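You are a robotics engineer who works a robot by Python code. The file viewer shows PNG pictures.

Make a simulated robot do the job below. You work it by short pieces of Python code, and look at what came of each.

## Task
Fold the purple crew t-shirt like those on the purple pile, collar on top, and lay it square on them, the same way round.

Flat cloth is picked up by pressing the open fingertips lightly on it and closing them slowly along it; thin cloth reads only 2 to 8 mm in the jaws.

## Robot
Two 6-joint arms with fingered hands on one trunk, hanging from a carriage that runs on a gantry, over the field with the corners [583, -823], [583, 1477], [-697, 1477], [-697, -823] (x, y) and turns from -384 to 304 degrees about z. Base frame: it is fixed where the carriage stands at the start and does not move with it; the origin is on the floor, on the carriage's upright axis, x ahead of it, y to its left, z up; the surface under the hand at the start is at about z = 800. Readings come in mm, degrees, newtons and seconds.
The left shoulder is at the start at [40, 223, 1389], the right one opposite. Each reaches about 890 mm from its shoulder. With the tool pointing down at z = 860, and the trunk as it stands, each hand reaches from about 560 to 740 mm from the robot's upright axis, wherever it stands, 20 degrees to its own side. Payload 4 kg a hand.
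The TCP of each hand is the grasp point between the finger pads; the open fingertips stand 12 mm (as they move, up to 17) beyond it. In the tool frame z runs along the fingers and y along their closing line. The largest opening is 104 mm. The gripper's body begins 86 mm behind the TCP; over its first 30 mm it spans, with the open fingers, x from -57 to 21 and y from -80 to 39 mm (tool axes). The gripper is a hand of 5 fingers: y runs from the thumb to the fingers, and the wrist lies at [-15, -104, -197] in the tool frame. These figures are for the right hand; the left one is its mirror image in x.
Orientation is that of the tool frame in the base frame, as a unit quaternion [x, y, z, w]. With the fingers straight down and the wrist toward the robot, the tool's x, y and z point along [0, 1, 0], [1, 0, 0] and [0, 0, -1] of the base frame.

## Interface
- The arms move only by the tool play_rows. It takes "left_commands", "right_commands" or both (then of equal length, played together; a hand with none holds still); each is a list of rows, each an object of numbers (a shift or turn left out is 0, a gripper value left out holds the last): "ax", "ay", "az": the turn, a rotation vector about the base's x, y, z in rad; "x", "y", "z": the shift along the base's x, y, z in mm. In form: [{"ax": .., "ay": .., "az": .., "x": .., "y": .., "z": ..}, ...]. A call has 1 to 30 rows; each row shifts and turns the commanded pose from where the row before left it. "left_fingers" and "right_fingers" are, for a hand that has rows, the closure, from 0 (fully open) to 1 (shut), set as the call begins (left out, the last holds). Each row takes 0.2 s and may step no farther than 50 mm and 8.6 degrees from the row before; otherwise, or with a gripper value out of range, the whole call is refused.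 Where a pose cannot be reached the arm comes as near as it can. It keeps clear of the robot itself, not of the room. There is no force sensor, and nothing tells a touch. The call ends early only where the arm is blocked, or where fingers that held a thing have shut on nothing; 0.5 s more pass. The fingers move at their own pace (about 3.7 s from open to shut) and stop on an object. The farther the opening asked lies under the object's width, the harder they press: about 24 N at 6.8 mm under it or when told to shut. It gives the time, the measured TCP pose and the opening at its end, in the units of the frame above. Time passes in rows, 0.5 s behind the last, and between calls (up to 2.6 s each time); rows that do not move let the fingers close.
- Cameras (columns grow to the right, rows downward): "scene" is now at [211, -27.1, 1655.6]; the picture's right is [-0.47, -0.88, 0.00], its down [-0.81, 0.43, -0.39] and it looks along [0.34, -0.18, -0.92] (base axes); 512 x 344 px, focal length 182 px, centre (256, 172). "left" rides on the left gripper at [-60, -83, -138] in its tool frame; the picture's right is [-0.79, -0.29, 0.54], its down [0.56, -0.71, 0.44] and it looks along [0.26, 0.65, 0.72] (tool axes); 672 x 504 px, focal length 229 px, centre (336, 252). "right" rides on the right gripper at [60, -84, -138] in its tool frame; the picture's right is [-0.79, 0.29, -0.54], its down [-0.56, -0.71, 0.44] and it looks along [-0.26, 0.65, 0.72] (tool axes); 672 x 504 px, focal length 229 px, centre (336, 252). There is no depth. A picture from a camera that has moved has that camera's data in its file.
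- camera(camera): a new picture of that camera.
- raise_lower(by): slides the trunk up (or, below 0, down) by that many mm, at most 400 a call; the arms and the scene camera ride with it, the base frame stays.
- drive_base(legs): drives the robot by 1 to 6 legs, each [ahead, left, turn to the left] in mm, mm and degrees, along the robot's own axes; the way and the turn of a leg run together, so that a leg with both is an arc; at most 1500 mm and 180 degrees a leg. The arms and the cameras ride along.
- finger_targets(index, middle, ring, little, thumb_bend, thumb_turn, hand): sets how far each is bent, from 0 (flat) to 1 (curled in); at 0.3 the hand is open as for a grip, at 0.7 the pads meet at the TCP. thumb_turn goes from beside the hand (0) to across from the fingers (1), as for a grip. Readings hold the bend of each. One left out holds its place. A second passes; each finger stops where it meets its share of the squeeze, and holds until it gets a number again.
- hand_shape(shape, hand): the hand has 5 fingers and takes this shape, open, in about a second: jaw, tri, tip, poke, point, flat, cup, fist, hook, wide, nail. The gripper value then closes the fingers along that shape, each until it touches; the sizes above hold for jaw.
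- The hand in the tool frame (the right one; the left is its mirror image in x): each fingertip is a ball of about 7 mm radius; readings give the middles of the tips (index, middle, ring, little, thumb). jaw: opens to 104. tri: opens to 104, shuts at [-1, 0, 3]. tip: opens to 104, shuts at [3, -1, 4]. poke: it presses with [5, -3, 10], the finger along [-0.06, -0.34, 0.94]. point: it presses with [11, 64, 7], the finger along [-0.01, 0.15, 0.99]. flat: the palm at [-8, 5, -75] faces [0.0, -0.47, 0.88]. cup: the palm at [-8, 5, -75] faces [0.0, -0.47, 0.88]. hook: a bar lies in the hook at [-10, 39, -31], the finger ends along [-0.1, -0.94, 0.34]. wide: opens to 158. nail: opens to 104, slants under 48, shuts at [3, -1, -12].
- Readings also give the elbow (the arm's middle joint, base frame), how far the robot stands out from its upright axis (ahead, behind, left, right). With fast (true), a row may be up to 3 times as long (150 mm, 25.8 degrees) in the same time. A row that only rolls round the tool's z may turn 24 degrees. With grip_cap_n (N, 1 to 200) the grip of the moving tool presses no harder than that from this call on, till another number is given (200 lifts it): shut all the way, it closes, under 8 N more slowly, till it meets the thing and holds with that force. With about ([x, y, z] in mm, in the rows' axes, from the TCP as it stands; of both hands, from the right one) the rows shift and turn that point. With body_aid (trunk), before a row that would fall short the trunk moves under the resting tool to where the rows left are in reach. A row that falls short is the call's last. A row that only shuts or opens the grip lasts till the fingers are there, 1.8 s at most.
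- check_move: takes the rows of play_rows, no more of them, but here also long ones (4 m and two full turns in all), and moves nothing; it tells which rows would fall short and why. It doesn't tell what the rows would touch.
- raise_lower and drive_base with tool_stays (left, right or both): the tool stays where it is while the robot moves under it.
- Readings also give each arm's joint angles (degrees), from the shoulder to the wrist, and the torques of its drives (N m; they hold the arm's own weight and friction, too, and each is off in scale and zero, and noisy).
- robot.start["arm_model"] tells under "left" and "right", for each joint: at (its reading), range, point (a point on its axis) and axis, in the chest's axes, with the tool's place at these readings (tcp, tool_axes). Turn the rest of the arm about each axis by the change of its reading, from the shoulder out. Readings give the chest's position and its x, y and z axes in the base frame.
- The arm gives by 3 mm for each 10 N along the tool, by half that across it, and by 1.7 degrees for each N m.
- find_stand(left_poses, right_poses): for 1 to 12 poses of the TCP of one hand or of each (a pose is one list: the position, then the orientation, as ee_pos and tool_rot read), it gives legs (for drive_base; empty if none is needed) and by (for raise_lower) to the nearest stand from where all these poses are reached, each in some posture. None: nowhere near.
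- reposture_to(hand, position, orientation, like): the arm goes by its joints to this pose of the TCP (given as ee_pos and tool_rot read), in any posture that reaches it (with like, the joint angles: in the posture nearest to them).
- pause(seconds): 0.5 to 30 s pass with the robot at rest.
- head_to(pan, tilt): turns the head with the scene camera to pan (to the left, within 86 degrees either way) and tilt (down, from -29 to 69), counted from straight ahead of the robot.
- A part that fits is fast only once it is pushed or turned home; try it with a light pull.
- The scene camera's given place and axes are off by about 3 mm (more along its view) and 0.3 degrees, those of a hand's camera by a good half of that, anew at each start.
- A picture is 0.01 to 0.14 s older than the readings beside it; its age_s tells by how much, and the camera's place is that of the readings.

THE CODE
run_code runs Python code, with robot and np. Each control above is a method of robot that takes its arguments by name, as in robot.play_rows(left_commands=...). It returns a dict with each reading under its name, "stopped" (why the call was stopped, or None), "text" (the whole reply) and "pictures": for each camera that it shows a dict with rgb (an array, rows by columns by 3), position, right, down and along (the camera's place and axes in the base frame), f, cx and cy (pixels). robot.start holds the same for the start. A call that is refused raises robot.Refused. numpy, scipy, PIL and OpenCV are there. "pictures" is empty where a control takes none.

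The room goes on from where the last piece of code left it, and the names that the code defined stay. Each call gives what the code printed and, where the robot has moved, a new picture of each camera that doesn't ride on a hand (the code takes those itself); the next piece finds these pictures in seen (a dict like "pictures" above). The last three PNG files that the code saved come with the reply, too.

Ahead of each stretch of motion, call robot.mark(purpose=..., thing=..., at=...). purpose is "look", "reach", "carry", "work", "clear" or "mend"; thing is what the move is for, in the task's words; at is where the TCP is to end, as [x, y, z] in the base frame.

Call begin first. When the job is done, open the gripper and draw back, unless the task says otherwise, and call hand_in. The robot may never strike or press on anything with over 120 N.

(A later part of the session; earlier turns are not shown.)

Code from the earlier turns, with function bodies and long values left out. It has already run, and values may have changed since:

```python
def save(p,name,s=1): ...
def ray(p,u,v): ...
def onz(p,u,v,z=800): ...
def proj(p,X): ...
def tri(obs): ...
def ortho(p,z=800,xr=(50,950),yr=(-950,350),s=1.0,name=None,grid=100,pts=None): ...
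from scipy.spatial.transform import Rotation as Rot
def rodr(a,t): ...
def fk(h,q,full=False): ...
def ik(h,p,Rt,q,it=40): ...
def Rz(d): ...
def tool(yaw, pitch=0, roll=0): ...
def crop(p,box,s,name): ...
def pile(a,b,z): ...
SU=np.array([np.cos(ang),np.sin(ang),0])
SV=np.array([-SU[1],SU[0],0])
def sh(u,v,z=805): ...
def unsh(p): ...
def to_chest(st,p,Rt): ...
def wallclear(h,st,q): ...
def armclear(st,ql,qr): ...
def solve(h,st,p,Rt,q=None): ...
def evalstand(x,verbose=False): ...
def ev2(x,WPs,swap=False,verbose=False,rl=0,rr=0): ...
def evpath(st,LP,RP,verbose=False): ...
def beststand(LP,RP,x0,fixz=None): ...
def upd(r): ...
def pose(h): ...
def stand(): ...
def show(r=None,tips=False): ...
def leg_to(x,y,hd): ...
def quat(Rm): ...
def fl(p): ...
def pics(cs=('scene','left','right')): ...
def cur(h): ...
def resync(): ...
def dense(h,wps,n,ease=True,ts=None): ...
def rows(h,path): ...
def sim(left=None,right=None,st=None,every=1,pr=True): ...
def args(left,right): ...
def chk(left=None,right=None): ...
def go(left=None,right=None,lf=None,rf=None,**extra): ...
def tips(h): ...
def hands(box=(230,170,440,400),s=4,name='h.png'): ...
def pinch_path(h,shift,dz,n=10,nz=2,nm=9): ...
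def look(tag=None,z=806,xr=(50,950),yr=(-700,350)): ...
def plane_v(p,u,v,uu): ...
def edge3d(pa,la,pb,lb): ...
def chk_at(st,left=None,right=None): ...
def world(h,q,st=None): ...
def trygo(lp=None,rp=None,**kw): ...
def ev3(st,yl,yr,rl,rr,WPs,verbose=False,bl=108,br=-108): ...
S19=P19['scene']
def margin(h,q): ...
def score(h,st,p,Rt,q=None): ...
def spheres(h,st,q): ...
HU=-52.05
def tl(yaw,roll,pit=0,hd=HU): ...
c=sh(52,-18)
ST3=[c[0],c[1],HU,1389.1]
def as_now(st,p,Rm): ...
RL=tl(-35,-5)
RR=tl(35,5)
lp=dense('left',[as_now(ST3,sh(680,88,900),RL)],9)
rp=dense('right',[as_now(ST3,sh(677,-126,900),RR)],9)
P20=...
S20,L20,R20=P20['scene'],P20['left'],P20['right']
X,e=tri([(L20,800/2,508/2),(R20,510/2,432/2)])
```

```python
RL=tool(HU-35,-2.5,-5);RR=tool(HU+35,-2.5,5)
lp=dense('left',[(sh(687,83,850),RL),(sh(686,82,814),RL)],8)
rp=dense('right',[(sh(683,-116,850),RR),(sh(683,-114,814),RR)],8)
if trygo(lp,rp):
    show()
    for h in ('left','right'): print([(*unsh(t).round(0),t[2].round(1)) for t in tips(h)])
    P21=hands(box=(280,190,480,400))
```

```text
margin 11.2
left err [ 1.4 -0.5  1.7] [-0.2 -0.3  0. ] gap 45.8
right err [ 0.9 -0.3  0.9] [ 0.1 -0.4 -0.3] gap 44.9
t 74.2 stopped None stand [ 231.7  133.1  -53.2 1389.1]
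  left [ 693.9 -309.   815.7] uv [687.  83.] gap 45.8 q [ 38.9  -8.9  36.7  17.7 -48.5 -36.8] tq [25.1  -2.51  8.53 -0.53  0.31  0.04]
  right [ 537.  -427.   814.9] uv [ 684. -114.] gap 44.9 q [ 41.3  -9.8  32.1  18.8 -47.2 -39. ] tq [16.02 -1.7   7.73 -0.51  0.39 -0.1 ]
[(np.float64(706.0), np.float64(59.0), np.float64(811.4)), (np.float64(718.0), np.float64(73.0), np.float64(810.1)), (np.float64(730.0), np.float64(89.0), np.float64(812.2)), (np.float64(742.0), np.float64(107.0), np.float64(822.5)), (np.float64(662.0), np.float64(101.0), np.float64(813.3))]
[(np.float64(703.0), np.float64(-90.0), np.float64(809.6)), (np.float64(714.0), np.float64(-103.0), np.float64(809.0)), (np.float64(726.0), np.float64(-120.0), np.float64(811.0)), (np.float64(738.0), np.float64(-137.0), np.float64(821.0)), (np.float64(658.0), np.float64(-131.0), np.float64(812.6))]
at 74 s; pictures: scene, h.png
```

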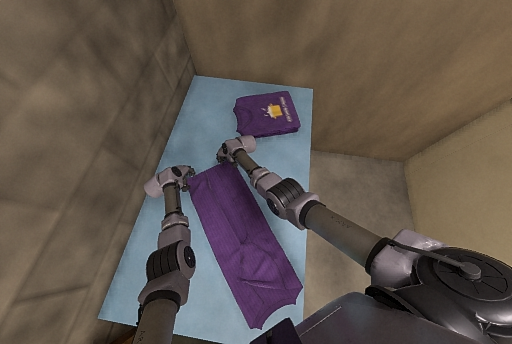

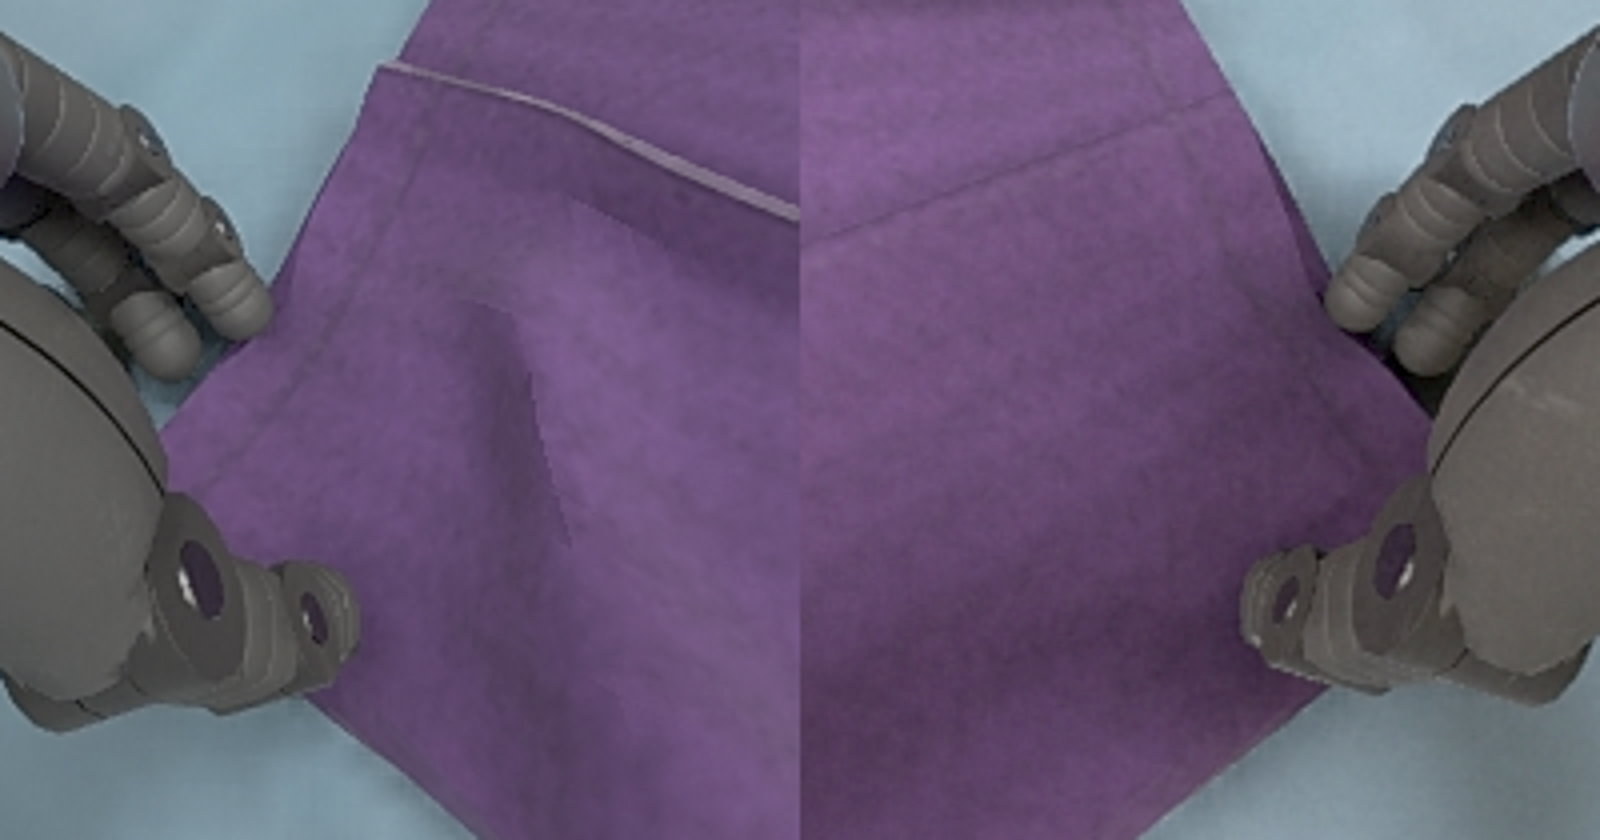

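```python
go(pinch_path('left',-19*SU-7*SV,-1.0,n=10,nm=8),pinch_path('right',-19*SU+7*SV,-1.0,n=10,nm=8),lf=1,rf=1);show()
robot.mark(purpose='work',thing='purple t-shirt, fold hem up to the collar',at=fl(sh(65,-110,850)))
lp=dense('left',[(sh(660,76,850),tl(-35,-8,2)),(sh(625,77,915),tl(-35,-12,6))],7)
rp=dense('right',[(sh(657,-108,850),tl(35,8,2)),(sh(622,-109,915),tl(35,12,6))],7)
if trygo(lp,rp):
    show();P22=look(xr=(-50,900))
```

```text
left err [ 1.4 -2.8  3.3] [-0.3 -0.4  0. ] gap 0.0
right err [ 0.4 -2.2  1.5] [-0.1 -0.2 -0.3] gap 0.0
t 76.7 stopped None stand [ 231.7  132.7  -53.3 1389.1]
  left [ 676.7 -300.6  816.3] uv [670.  74.] gap 0.0 q [ 33.2 -10.3  46.3  14.7 -52.1 -34.8] tq [21.2  -3.05  6.95 -0.63 -0.09  0.  ]
  right [ 530.4 -409.6  814.5] uv [ 666. -108.] gap 0.0 q [ 34.8 -11.   43.3  15.6 -51.6 -36.9] tq [13.56 -2.27  7.14 -0.43  0.42 -0.13]
margin 0.4
left err [ 0.4  0.1 -0.2] [ 0.2 -0.3 -0. ] gap 0.0
right err [ 0.1  0.3 -0.9] [-0.2 -0.1  0.1] gap 0.0
t 79.0 stopped None stand [ 231.5  133.3  -53.2 1389.1]
  left [ 651.5 -263.4  914.8] uv [625.  77.] gap 0.0 q [ 19.1 -10.9  85.3  18.1 -72.8 -31.2] tq [22.19 -3.44 11.02 -0.22  0.58  0.13]
  right [ 502.7 -375.2  914.1] uv [ 622. -109.] gap 0.0 q [ 19.8 -11.7  84.   18.9 -73.1 -33.6] tq [13.84 -2.4   8.98 -0.29  0.53 -0.03]
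at 79 s; pictures: scene, l.png, r.png, s.png
```

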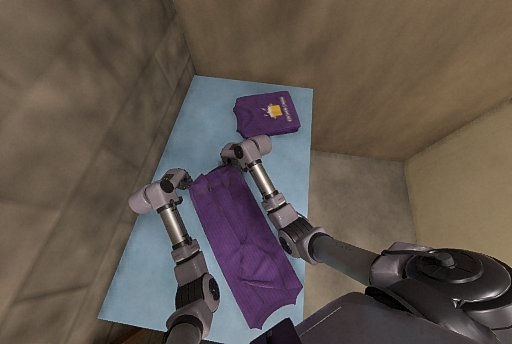

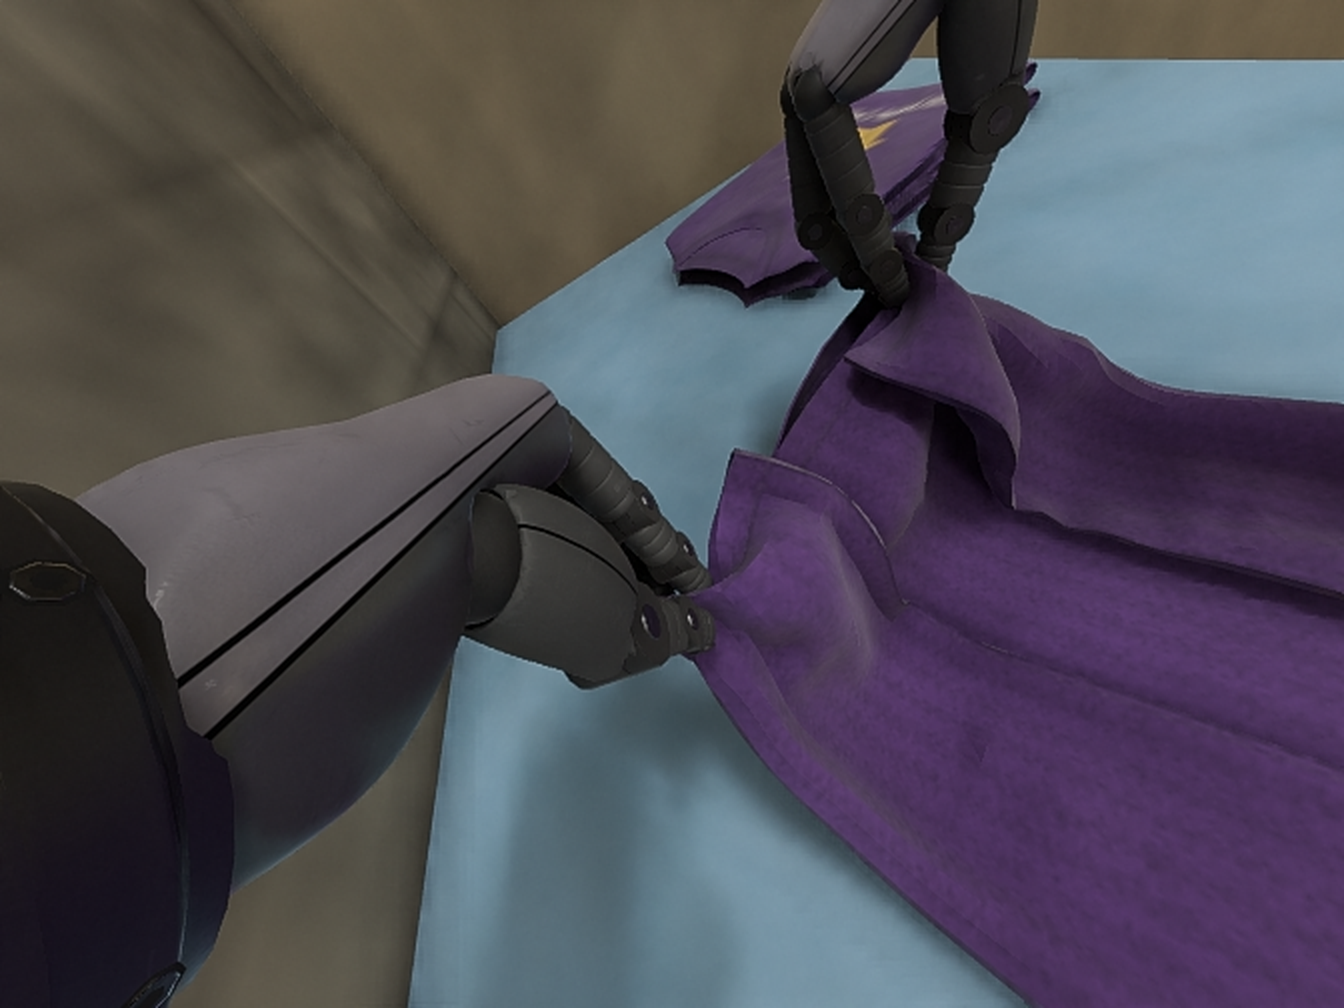

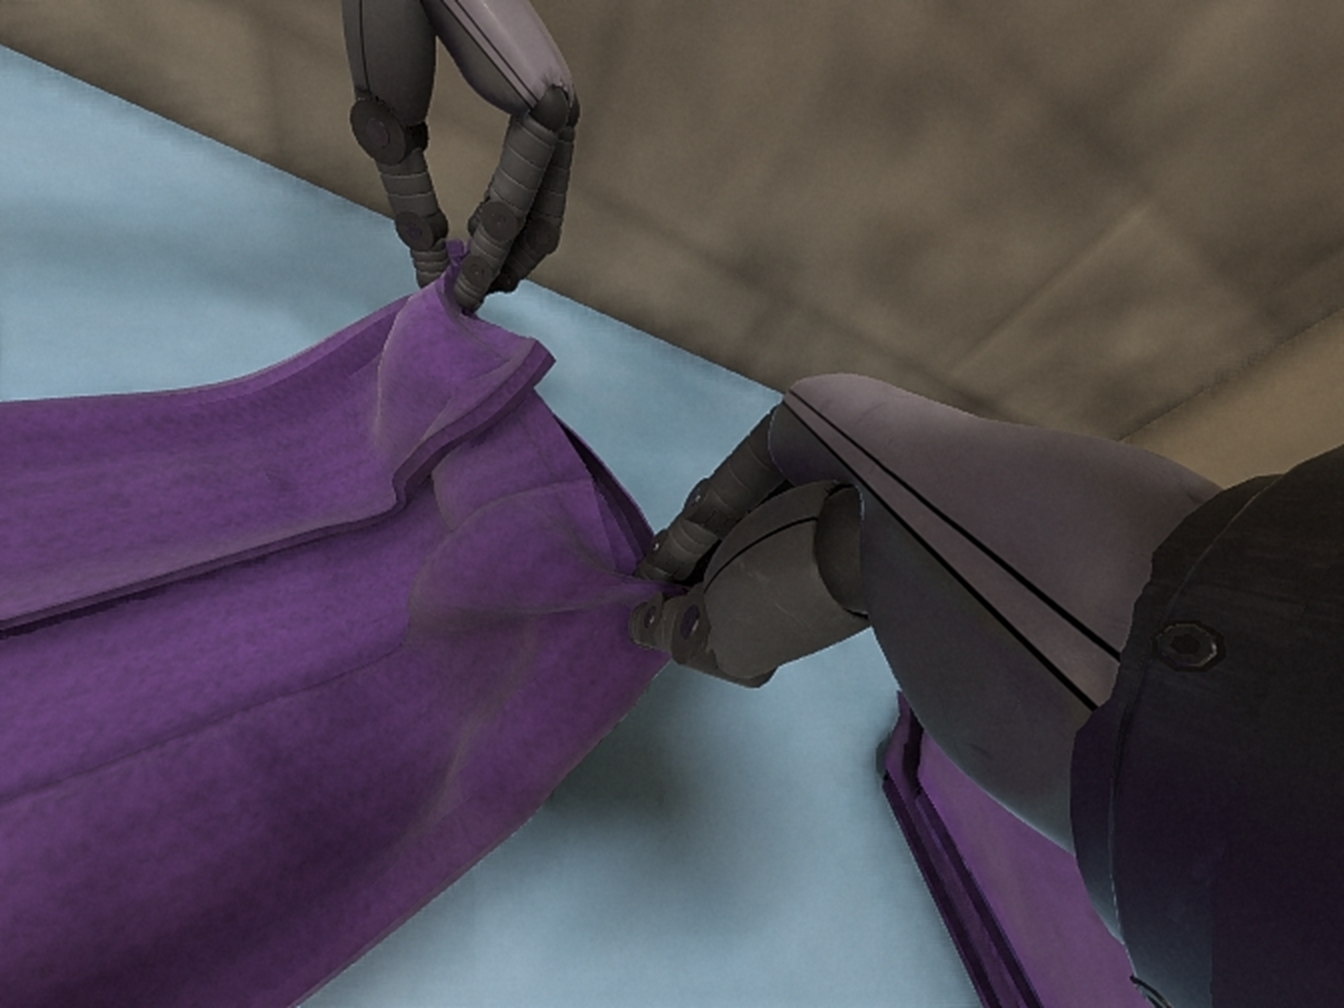

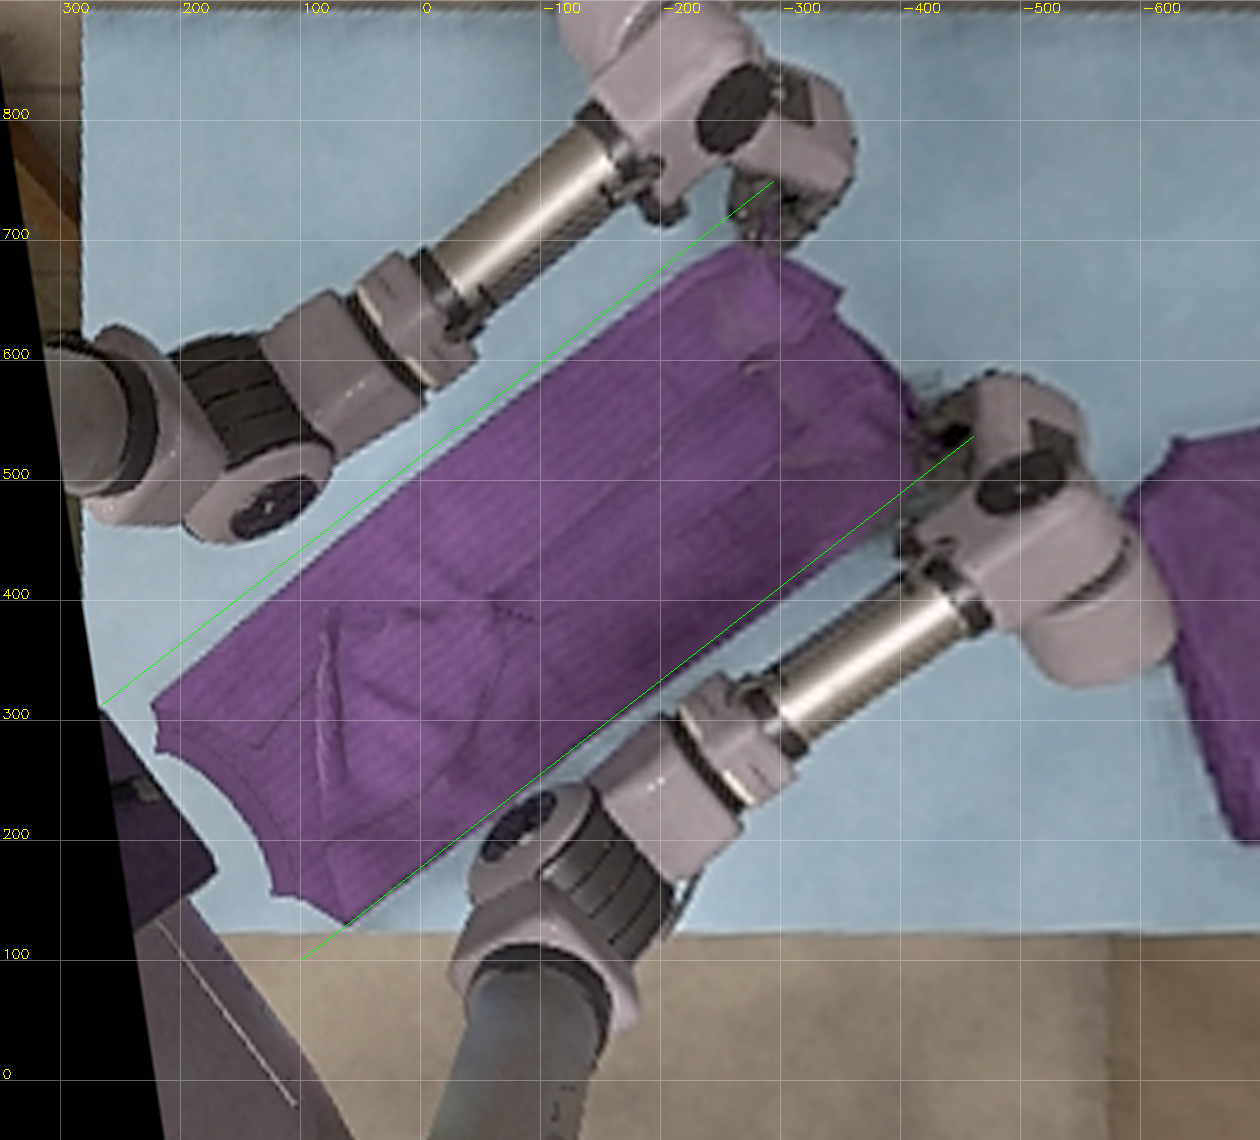

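```python
s0=stand()
for rl,yw in ((18,35),(22,35),(25,30)):
    print('roll',rl,yw)
    LP=[(sh(545,88,1020),tl(-yw,-rl,10))];RP=[(sh(542,-121,1020),tl(yw,rl,10))]
    evpath(s0,LP,RP,True)
    for back in (350,400):
        c=np.array([s0[0],s0[1],0])-back*SU;s1=[c[0],c[1],s0[2],s0[3]]
        LP=[(sh(110,88,930),tl(-yw,-rl,15)),(sh(70,88,850),tl(-yw,-rl,20)),(sh(0,88,840),tl(-yw,-rl,0))];RP=[(sh(107,-121,930),tl(yw,rl,15)),(sh(67,-121,850),tl(yw,rl,20)),(sh(0,-121,840),tl(yw,rl,0))]
        print(back);evpath(s1,LP,RP,True)
```

```text
roll 18 35
    [-1.5 -2.3 88.7 89.6 47.5] [ 11. -12. 116.  22. -94. -24.] [ 11. -12. 115.  23. -95. -26.] 178 402
350
    [-4.5 -3.5 71.9 73.3 43.8] [-11. -13. 122.  24. -77. -37.] [-10. -13. 121.  26. -78. -39.] 455 672
    [ 0.5  2.2 53.4 55.2 51.6] [-20. -10. 114.  33. -58. -50.] [-19. -10. 114.  34. -60. -51.] 488 700
    [-3.3 -1.2 70.5 72.1 48.7] [-22. -12. 117.  25. -75. -37.] [-21. -11. 116.  26. -77. -38.] 494 729
400
    [ 0.1 -0.  70.8 72.2 51.6] [ -3. -11. 114.  25. -76. -35.] [ -2. -11. 113.  26. -77. -37.] 455 672
    [ 3.6  4.3 53.7 55.4 51.6] [-12.  -9. 108.  32. -59. -47.] [-11.  -9. 107.  34. -60. -49.] 488 700
    [ 0.5  1.5 71.2 72.7 51.6] [-14. -11. 111.  25. -76. -34.] [-12. -10. 110.  26. -78. -35.] 494 729
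roll 22 35
    [ 5.1  4.1 88.9 89.9 53.5] [ 11.  -9. 115.  28. -94. -20.] [ 12.  -9. 114.  28. -95. -22.] 165 402
350
    [ 2.6  3.2 72.9 74.4 53.5] [-10. -10. 121.  29. -78. -34.] [ -9.  -9. 120.  31. -79. -35.] 441 673
    [ 6.4  7.8 55.3 57.1 53.5] [-19.  -8. 113.  37. -60. -47.] [-18.  -7. 113.  39. -62. -48.] 474 701
    [ 3.2  5.  71.6 73.3 53.5] [-21.  -9. 116.  30. -77. -33.] [-19.  -8. 115.  31. -78. -34.] 481 730
400
    [ 6.1  5.7 71.9 73.3 53.5] [ -2.  -8. 113.  30. -77. -32.] [ -0.  -8. 111.  31. -78. -34.] 441 673
    [ 8.9  9.4 55.7 57.4 53.5] [-11.  -7. 107.  37. -61. -45.] [-10.  -6. 106.  38. -62. -47.] 474 701
    [ 6.2  7.  72.3 73.9 53.5] [-13.  -8. 110.  30. -77. -31.] [-11.  -7. 108.  31. -79. -33.] 481 730
roll 25 30
    [ 6.8  5.8 86.2 87.3 57.4] [ 10.  -8. 116.  29. -91. -15.] [ 11.  -8. 115.  30. -92. -17.] 165 407
350
    [ 5.1  5.9 69.8 71.4 57.4] [-11.  -8. 121.  31. -75. -29.] [-10.  -8. 120.  33. -76. -30.] 441 677
    [ 9.  10.5 52.5 54.3 57.4] [-20.  -6. 113.  40. -58. -43.] [-19.  -5. 112.  41. -59. -44.] 474 705
    [ 5.4  7.3 68.7 70.4 57.4] [-22.  -8. 116.  32. -74. -28.] [-21.  -7. 115.  33. -75. -29.] 482 735
400
    [ 8.2  7.9 69.1 70.6 57.4] [ -3.  -7. 113.  32. -74. -27.] [ -2.  -7. 112.  33. -76. -29.] 441 677
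    [11.1 11.7 53.  54.8 57.4] [-12.  -5. 106.  39. -58. -41.] [-11.  -5. 105.  41. -60. -42.] 474 705
    [ 8.1  9.  69.5 71.2 57.4] [-14.  -7. 110.  32. -75. -26.] [-12.  -6. 109.  33. -76. -28.] 482 735
at 79 s; pictures: none, as the robot has not moved
```

```python
lp=dense('left',[(sh(595,84,972),tl(-35,-19,8)),(sh(545,88,1020),tl(-35,-24,10))],7)
rp=dense('right',[(sh(592,-117,972),tl(35,19,8)),(sh(542,-121,1020),tl(35,24,10))],7)
if trygo(lp,rp):
    s0=stand();c=np.array([s0[0],s0[1],0])-355*SU
    r=upd(robot.drive_base(legs=[leg_to(c[0],c[1],s0[2])]));resync();show()
    P23=look(xr=(-50,900))
```

```text
margin 1.3
left err [-0.3 -0.1 -0.3] [ 0.2 -0.2  0. ] gap 0.0
right err [-0.1  0.  -1.1] [-0.2  0.1  0.1] gap 0.0
t 83.9 stopped None stand [  15.5  411.7  -53.6 1389.1]
  left [ 392.7   82.8 1019.9] uv [193.  86.] gap 0.0 q [ 11.5  -7.1 114.8  30.3 -94.  -18.6] tq [17.76 -0.64 10.05 -0.39  0.68 -0.02]
  right [ 225.3  -42.2 1019.2] uv [ 189. -123.] gap 0.0 q [ 12.4  -7.8 113.6  31.  -94.8 -20.5] tq [11.08  0.29  8.58 -0.33  0.61 -0.11]
at 84 s; pictures: scene, l.png, r.png, s.png
```

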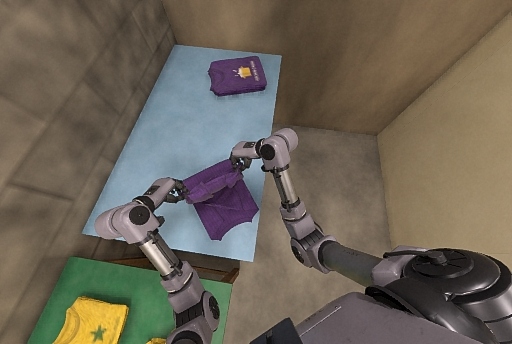

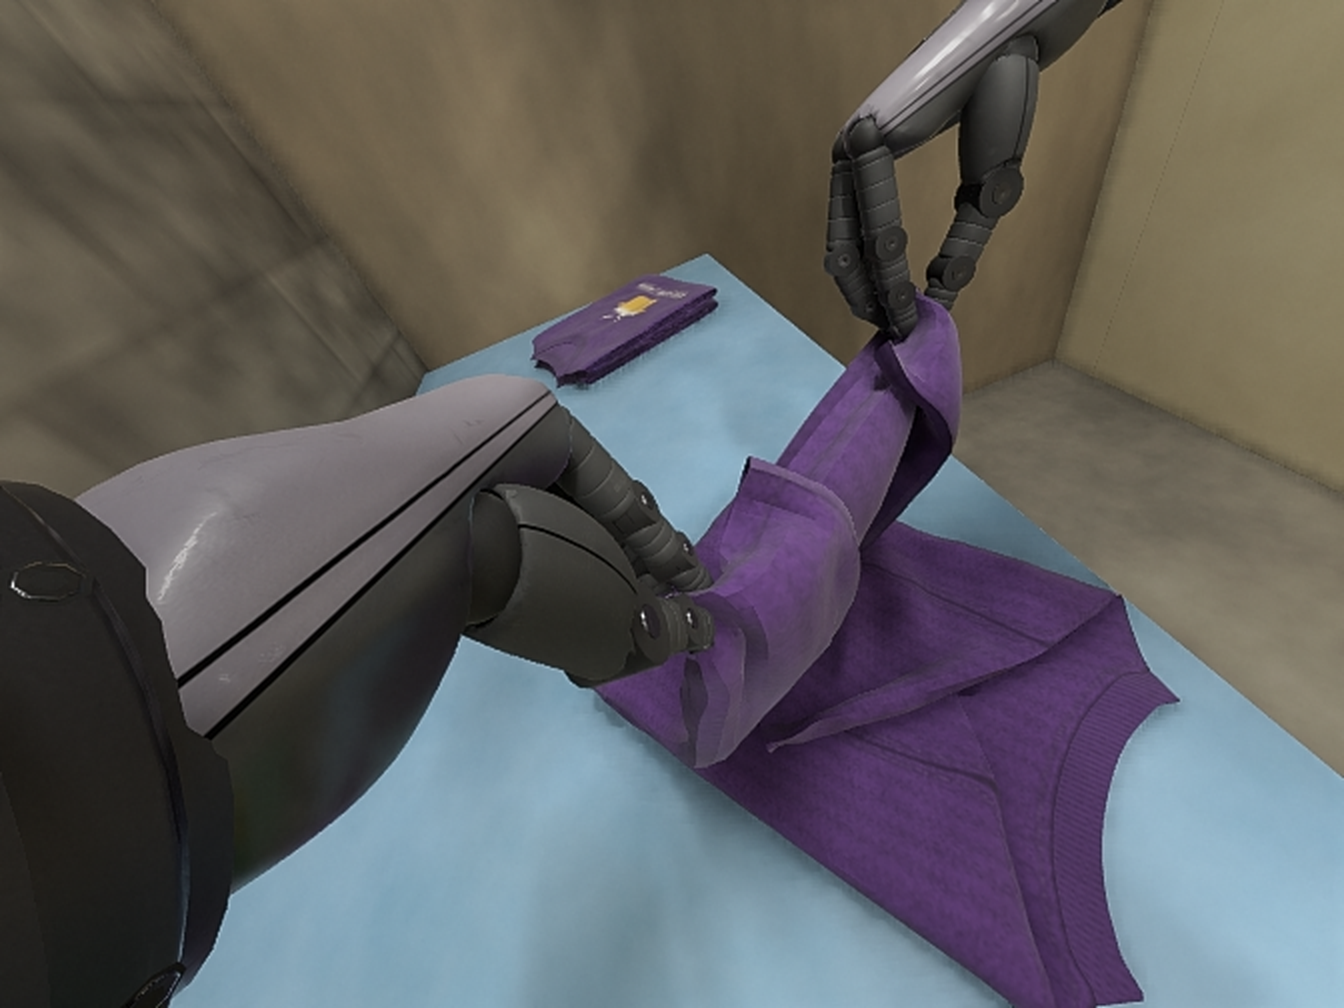

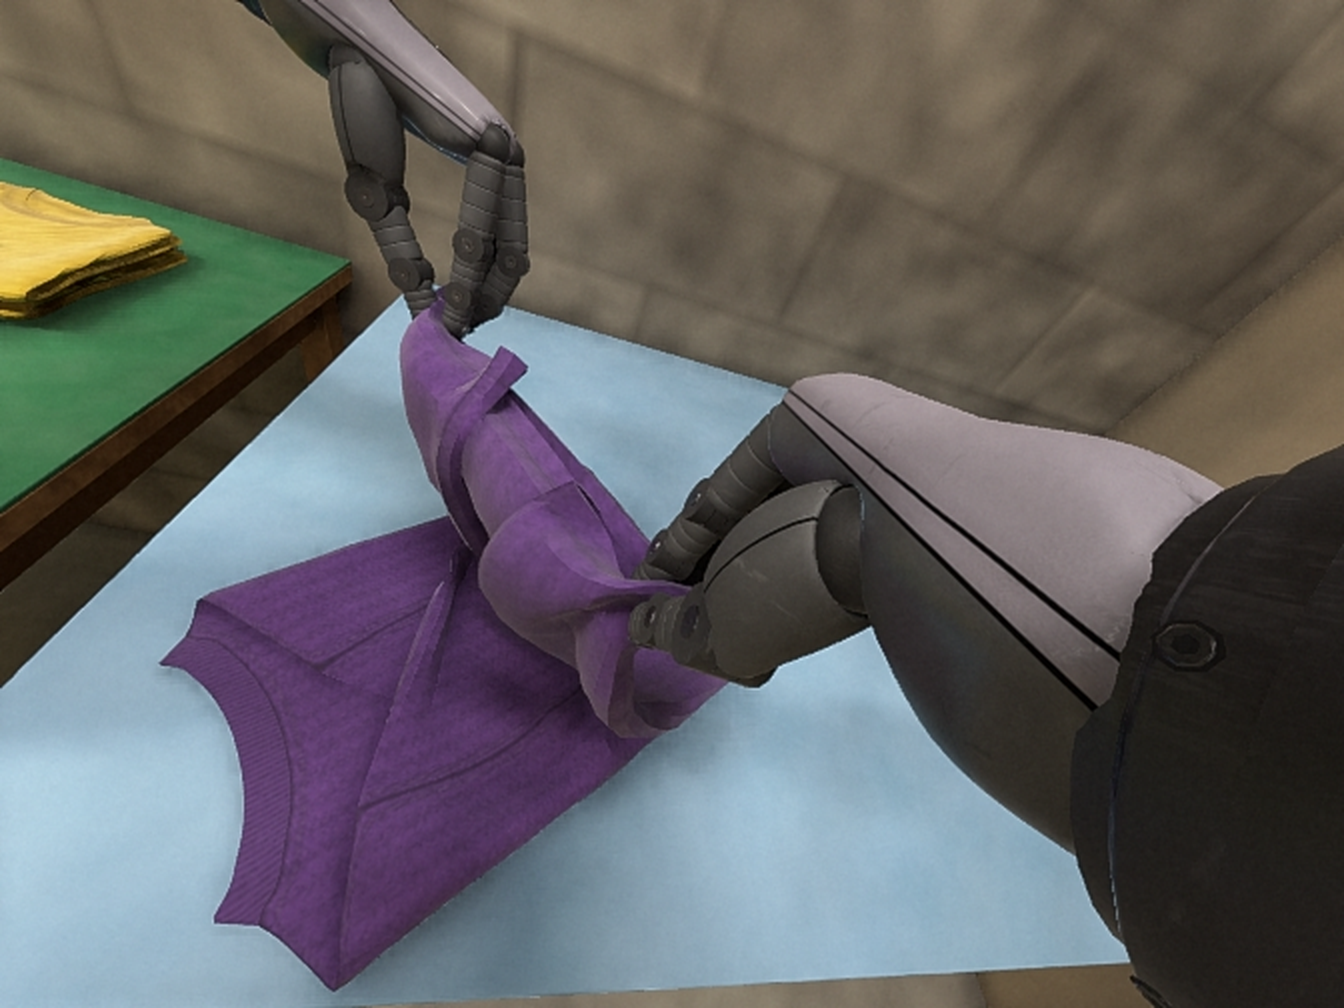

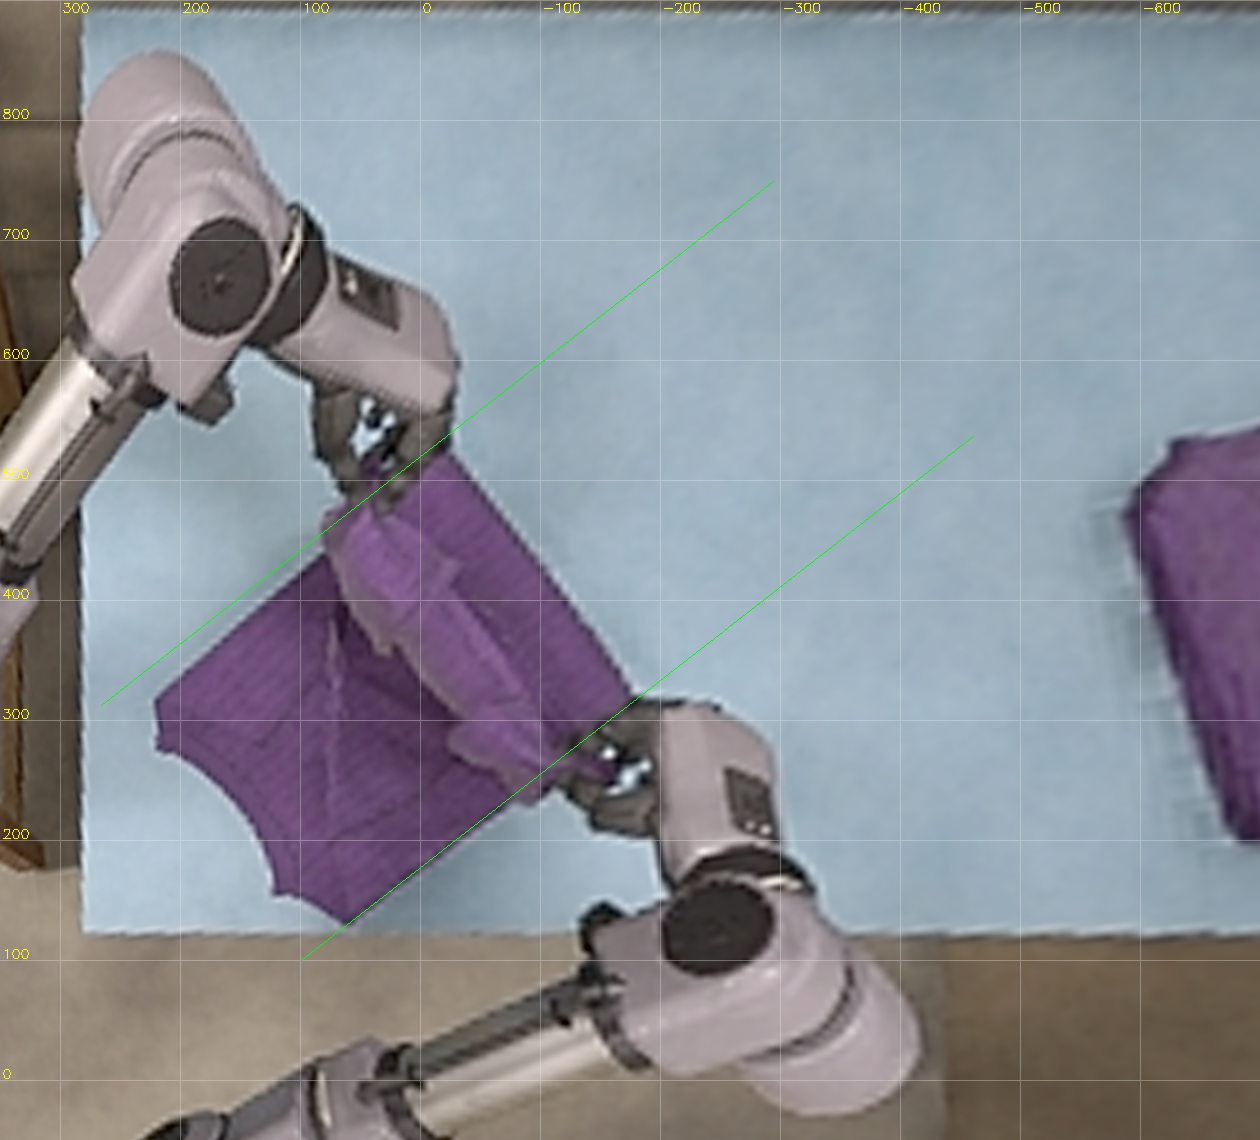

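```python
lp=dense('left',[(sh(150,88,960),tl(-35,-24,14)),(sh(108,88,900),tl(-35,-24,18)),(sh(80,88,850),tl(-35,-24,22))],11)
rp=dense('right',[(sh(148,-121,960),tl(35,24,14)),(sh(108,-121,900),tl(35,24,18)),(sh(82,-121,850),tl(35,24,22))],11)
if trygo(lp,rp):
    show();P24=look(xr=(-50,700),yr=(-400,400),z=815)
```

```text
margin 6.1
left err [-0.4  0.5  0.2] [ 0.1 -0.2 -0.2] gap 0.0
right err [-0.6  0.7  0.1] [ 0.2 -0.  -0. ] gap 0.0
t 87.1 stopped None stand [  15.3  412.   -53.6 1389.1]
  left [324.2 173.5 850.2] uv [79. 88.] gap 0.0 q [-17.4  -5.7 111.6  40.2 -59.5 -47.4] tq [ 6.16 -1.74 11.23 -0.31  0.51  0.1 ]
  right [160.4  43.6 850.1] uv [  81. -121.] gap 0.0 q [-15.2  -5.2 109.9  41.8 -61.8 -48.8] tq [ 4.35  0.18  9.44 -0.22  0.49 -0.04]
at 87 s; pictures: scene, l.png, r.png, s.png
```

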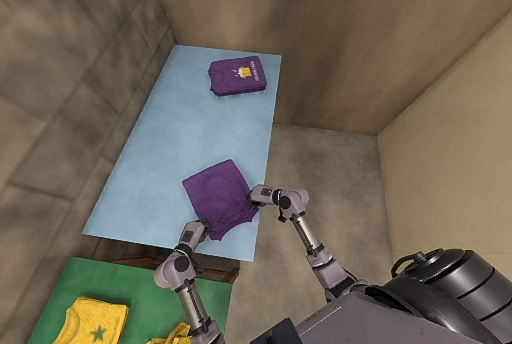

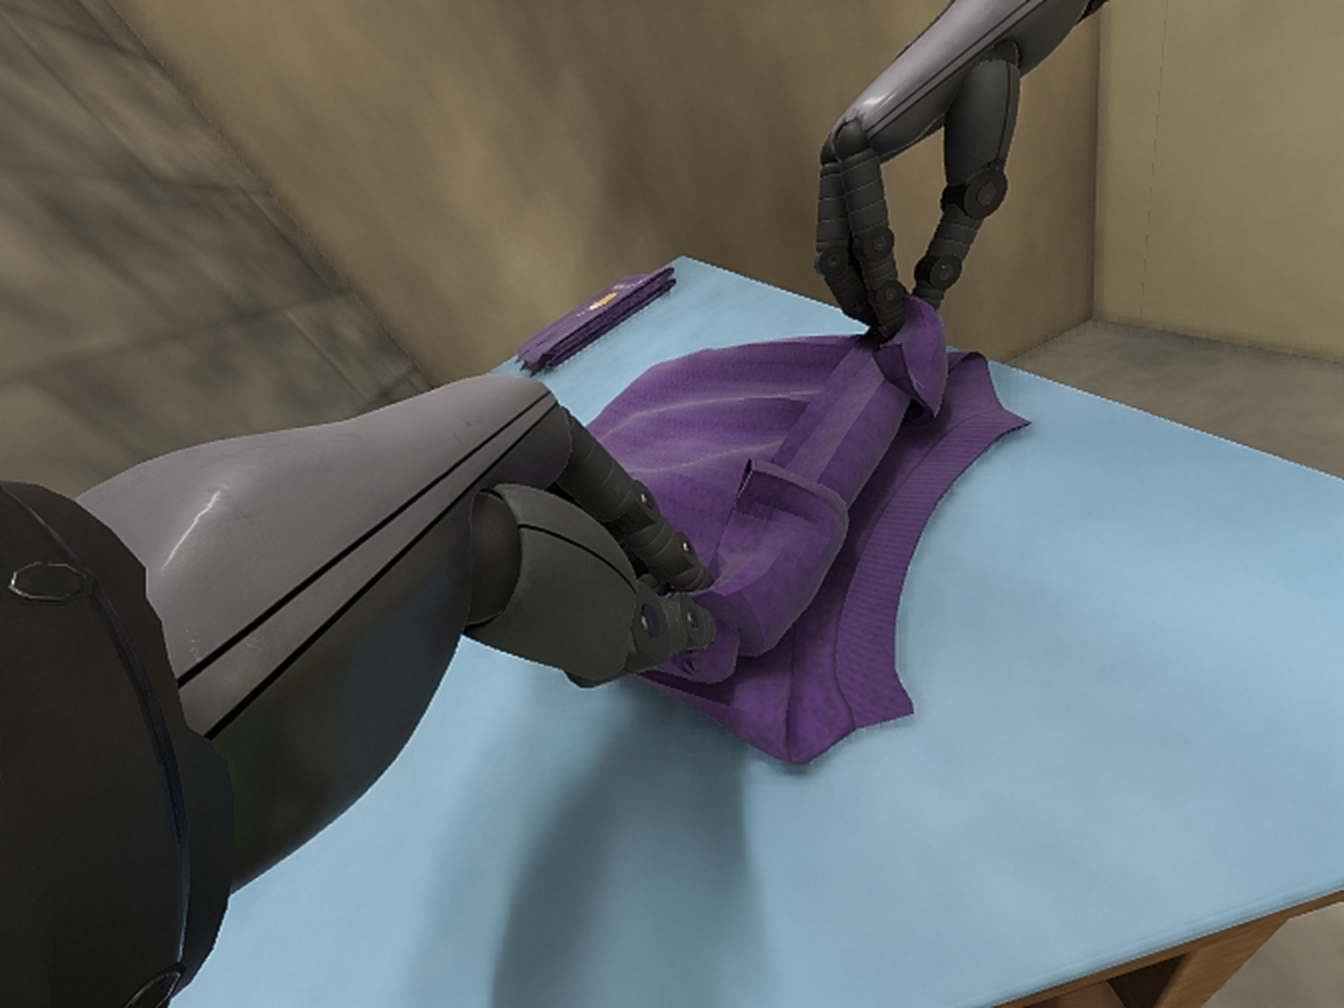

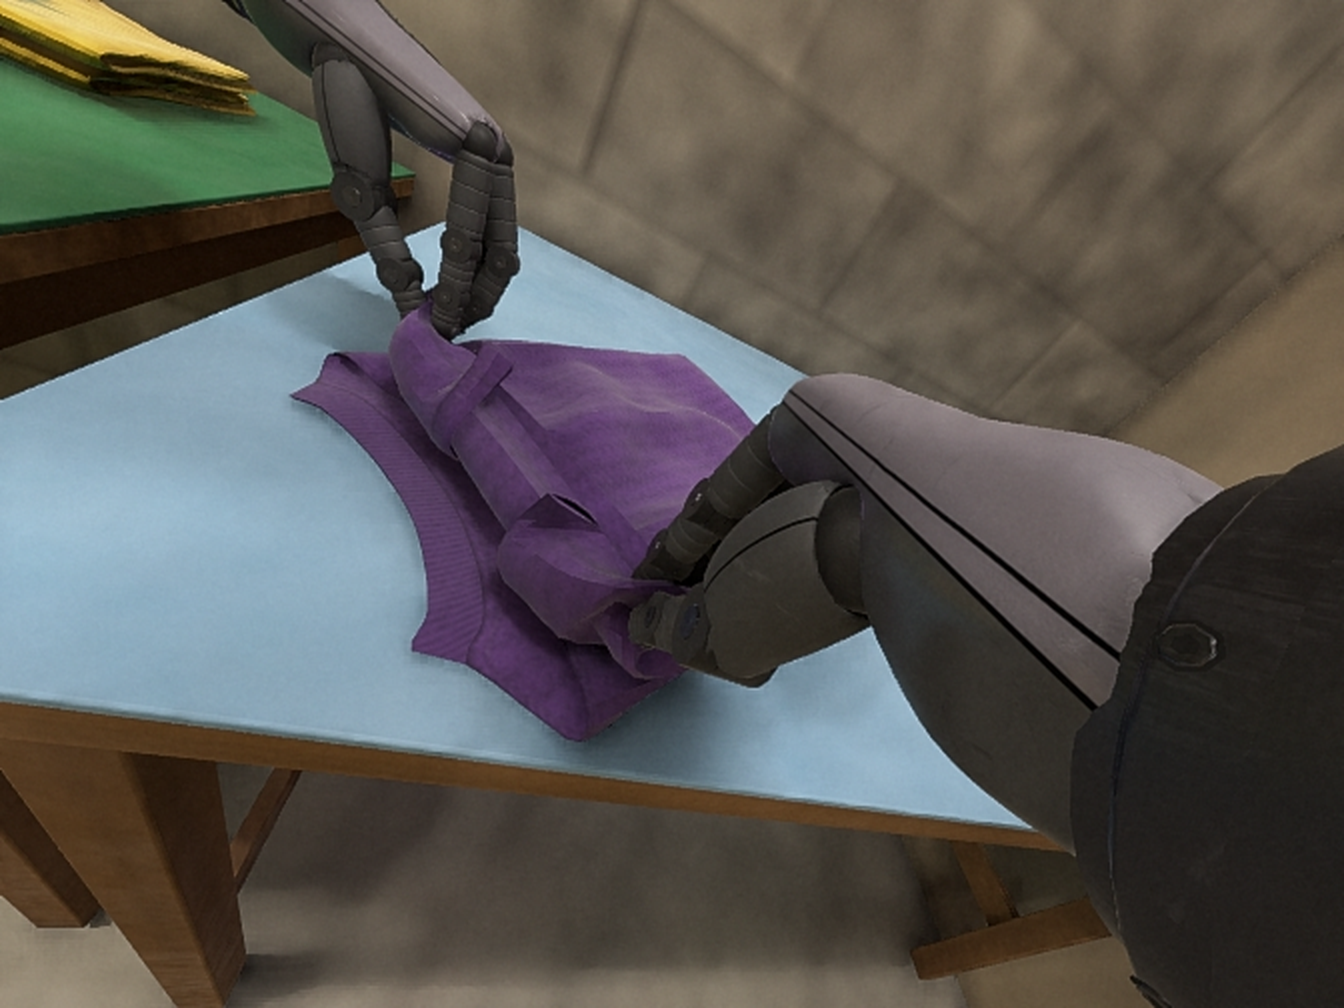

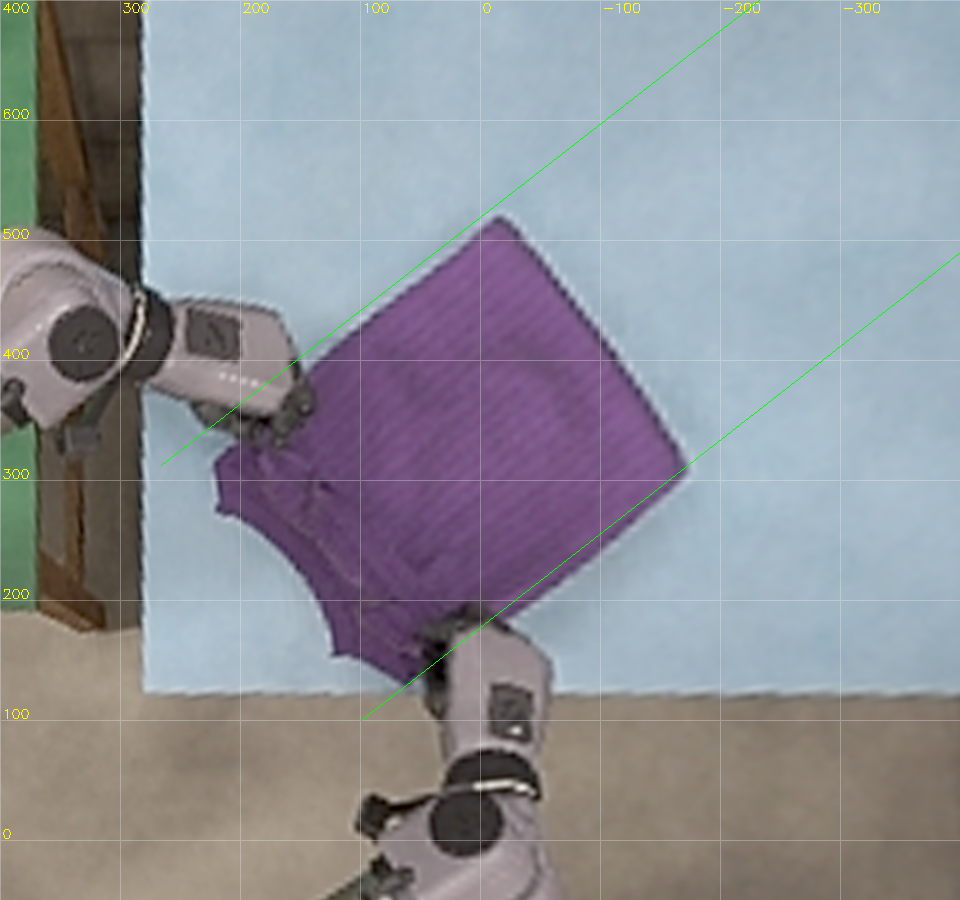

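```python
robot.mark(purpose='clear',thing='purple t-shirt, hem',at=fl(sh(85,-128,915)))
lp=dense('left',[(sh(78,89,846),tl(-35,-24,18)),(sh(74,92,858),tl(-35,-24,15)),(sh(85,98,915),tl(-35,-24,10))],12,ts=[0,4,7,12])
rp=dense('right',[(sh(80,-122,846),tl(35,24,18)),(sh(76,-124,858),tl(35,24,15)),(sh(87,-130,915),tl(35,24,10))],12,ts=[0,4,7,12])
if trygo(lp,rp,lf=0.45,rf=0.45):
    show();P25=look(xr=(-50,700),yr=(-400,400),z=815)
```

```text
margin 10.2
left err [-0.1  0.1  0.6] [-0.1 -0.  -0. ] gap 56.8
right err [ 0.1 -0.2  0.9] [-0.2 -0.2 -0.2] gap 56.5
t 90.2 stopped None stand [  15.4  412.   -53.6 1389.1]
  left [335.5 175.3 915.6] uv [85. 98.] gap 56.8 q [-11.2  -5.3 120.3  33.6 -79.8 -28.6] tq [ 9.11 -1.21 10.27  0.1   0.63  0.09]
  right [157.1  33.2 915.9] uv [  87. -130.] gap 56.5 q [ -8.8  -5.6 118.3  34.5 -81.6 -30.6] tq [ 5.27 -0.15  9.18  0.21  0.48 -0.01]
at 90 s; pictures: scene, l.png, r.png, s.png
```

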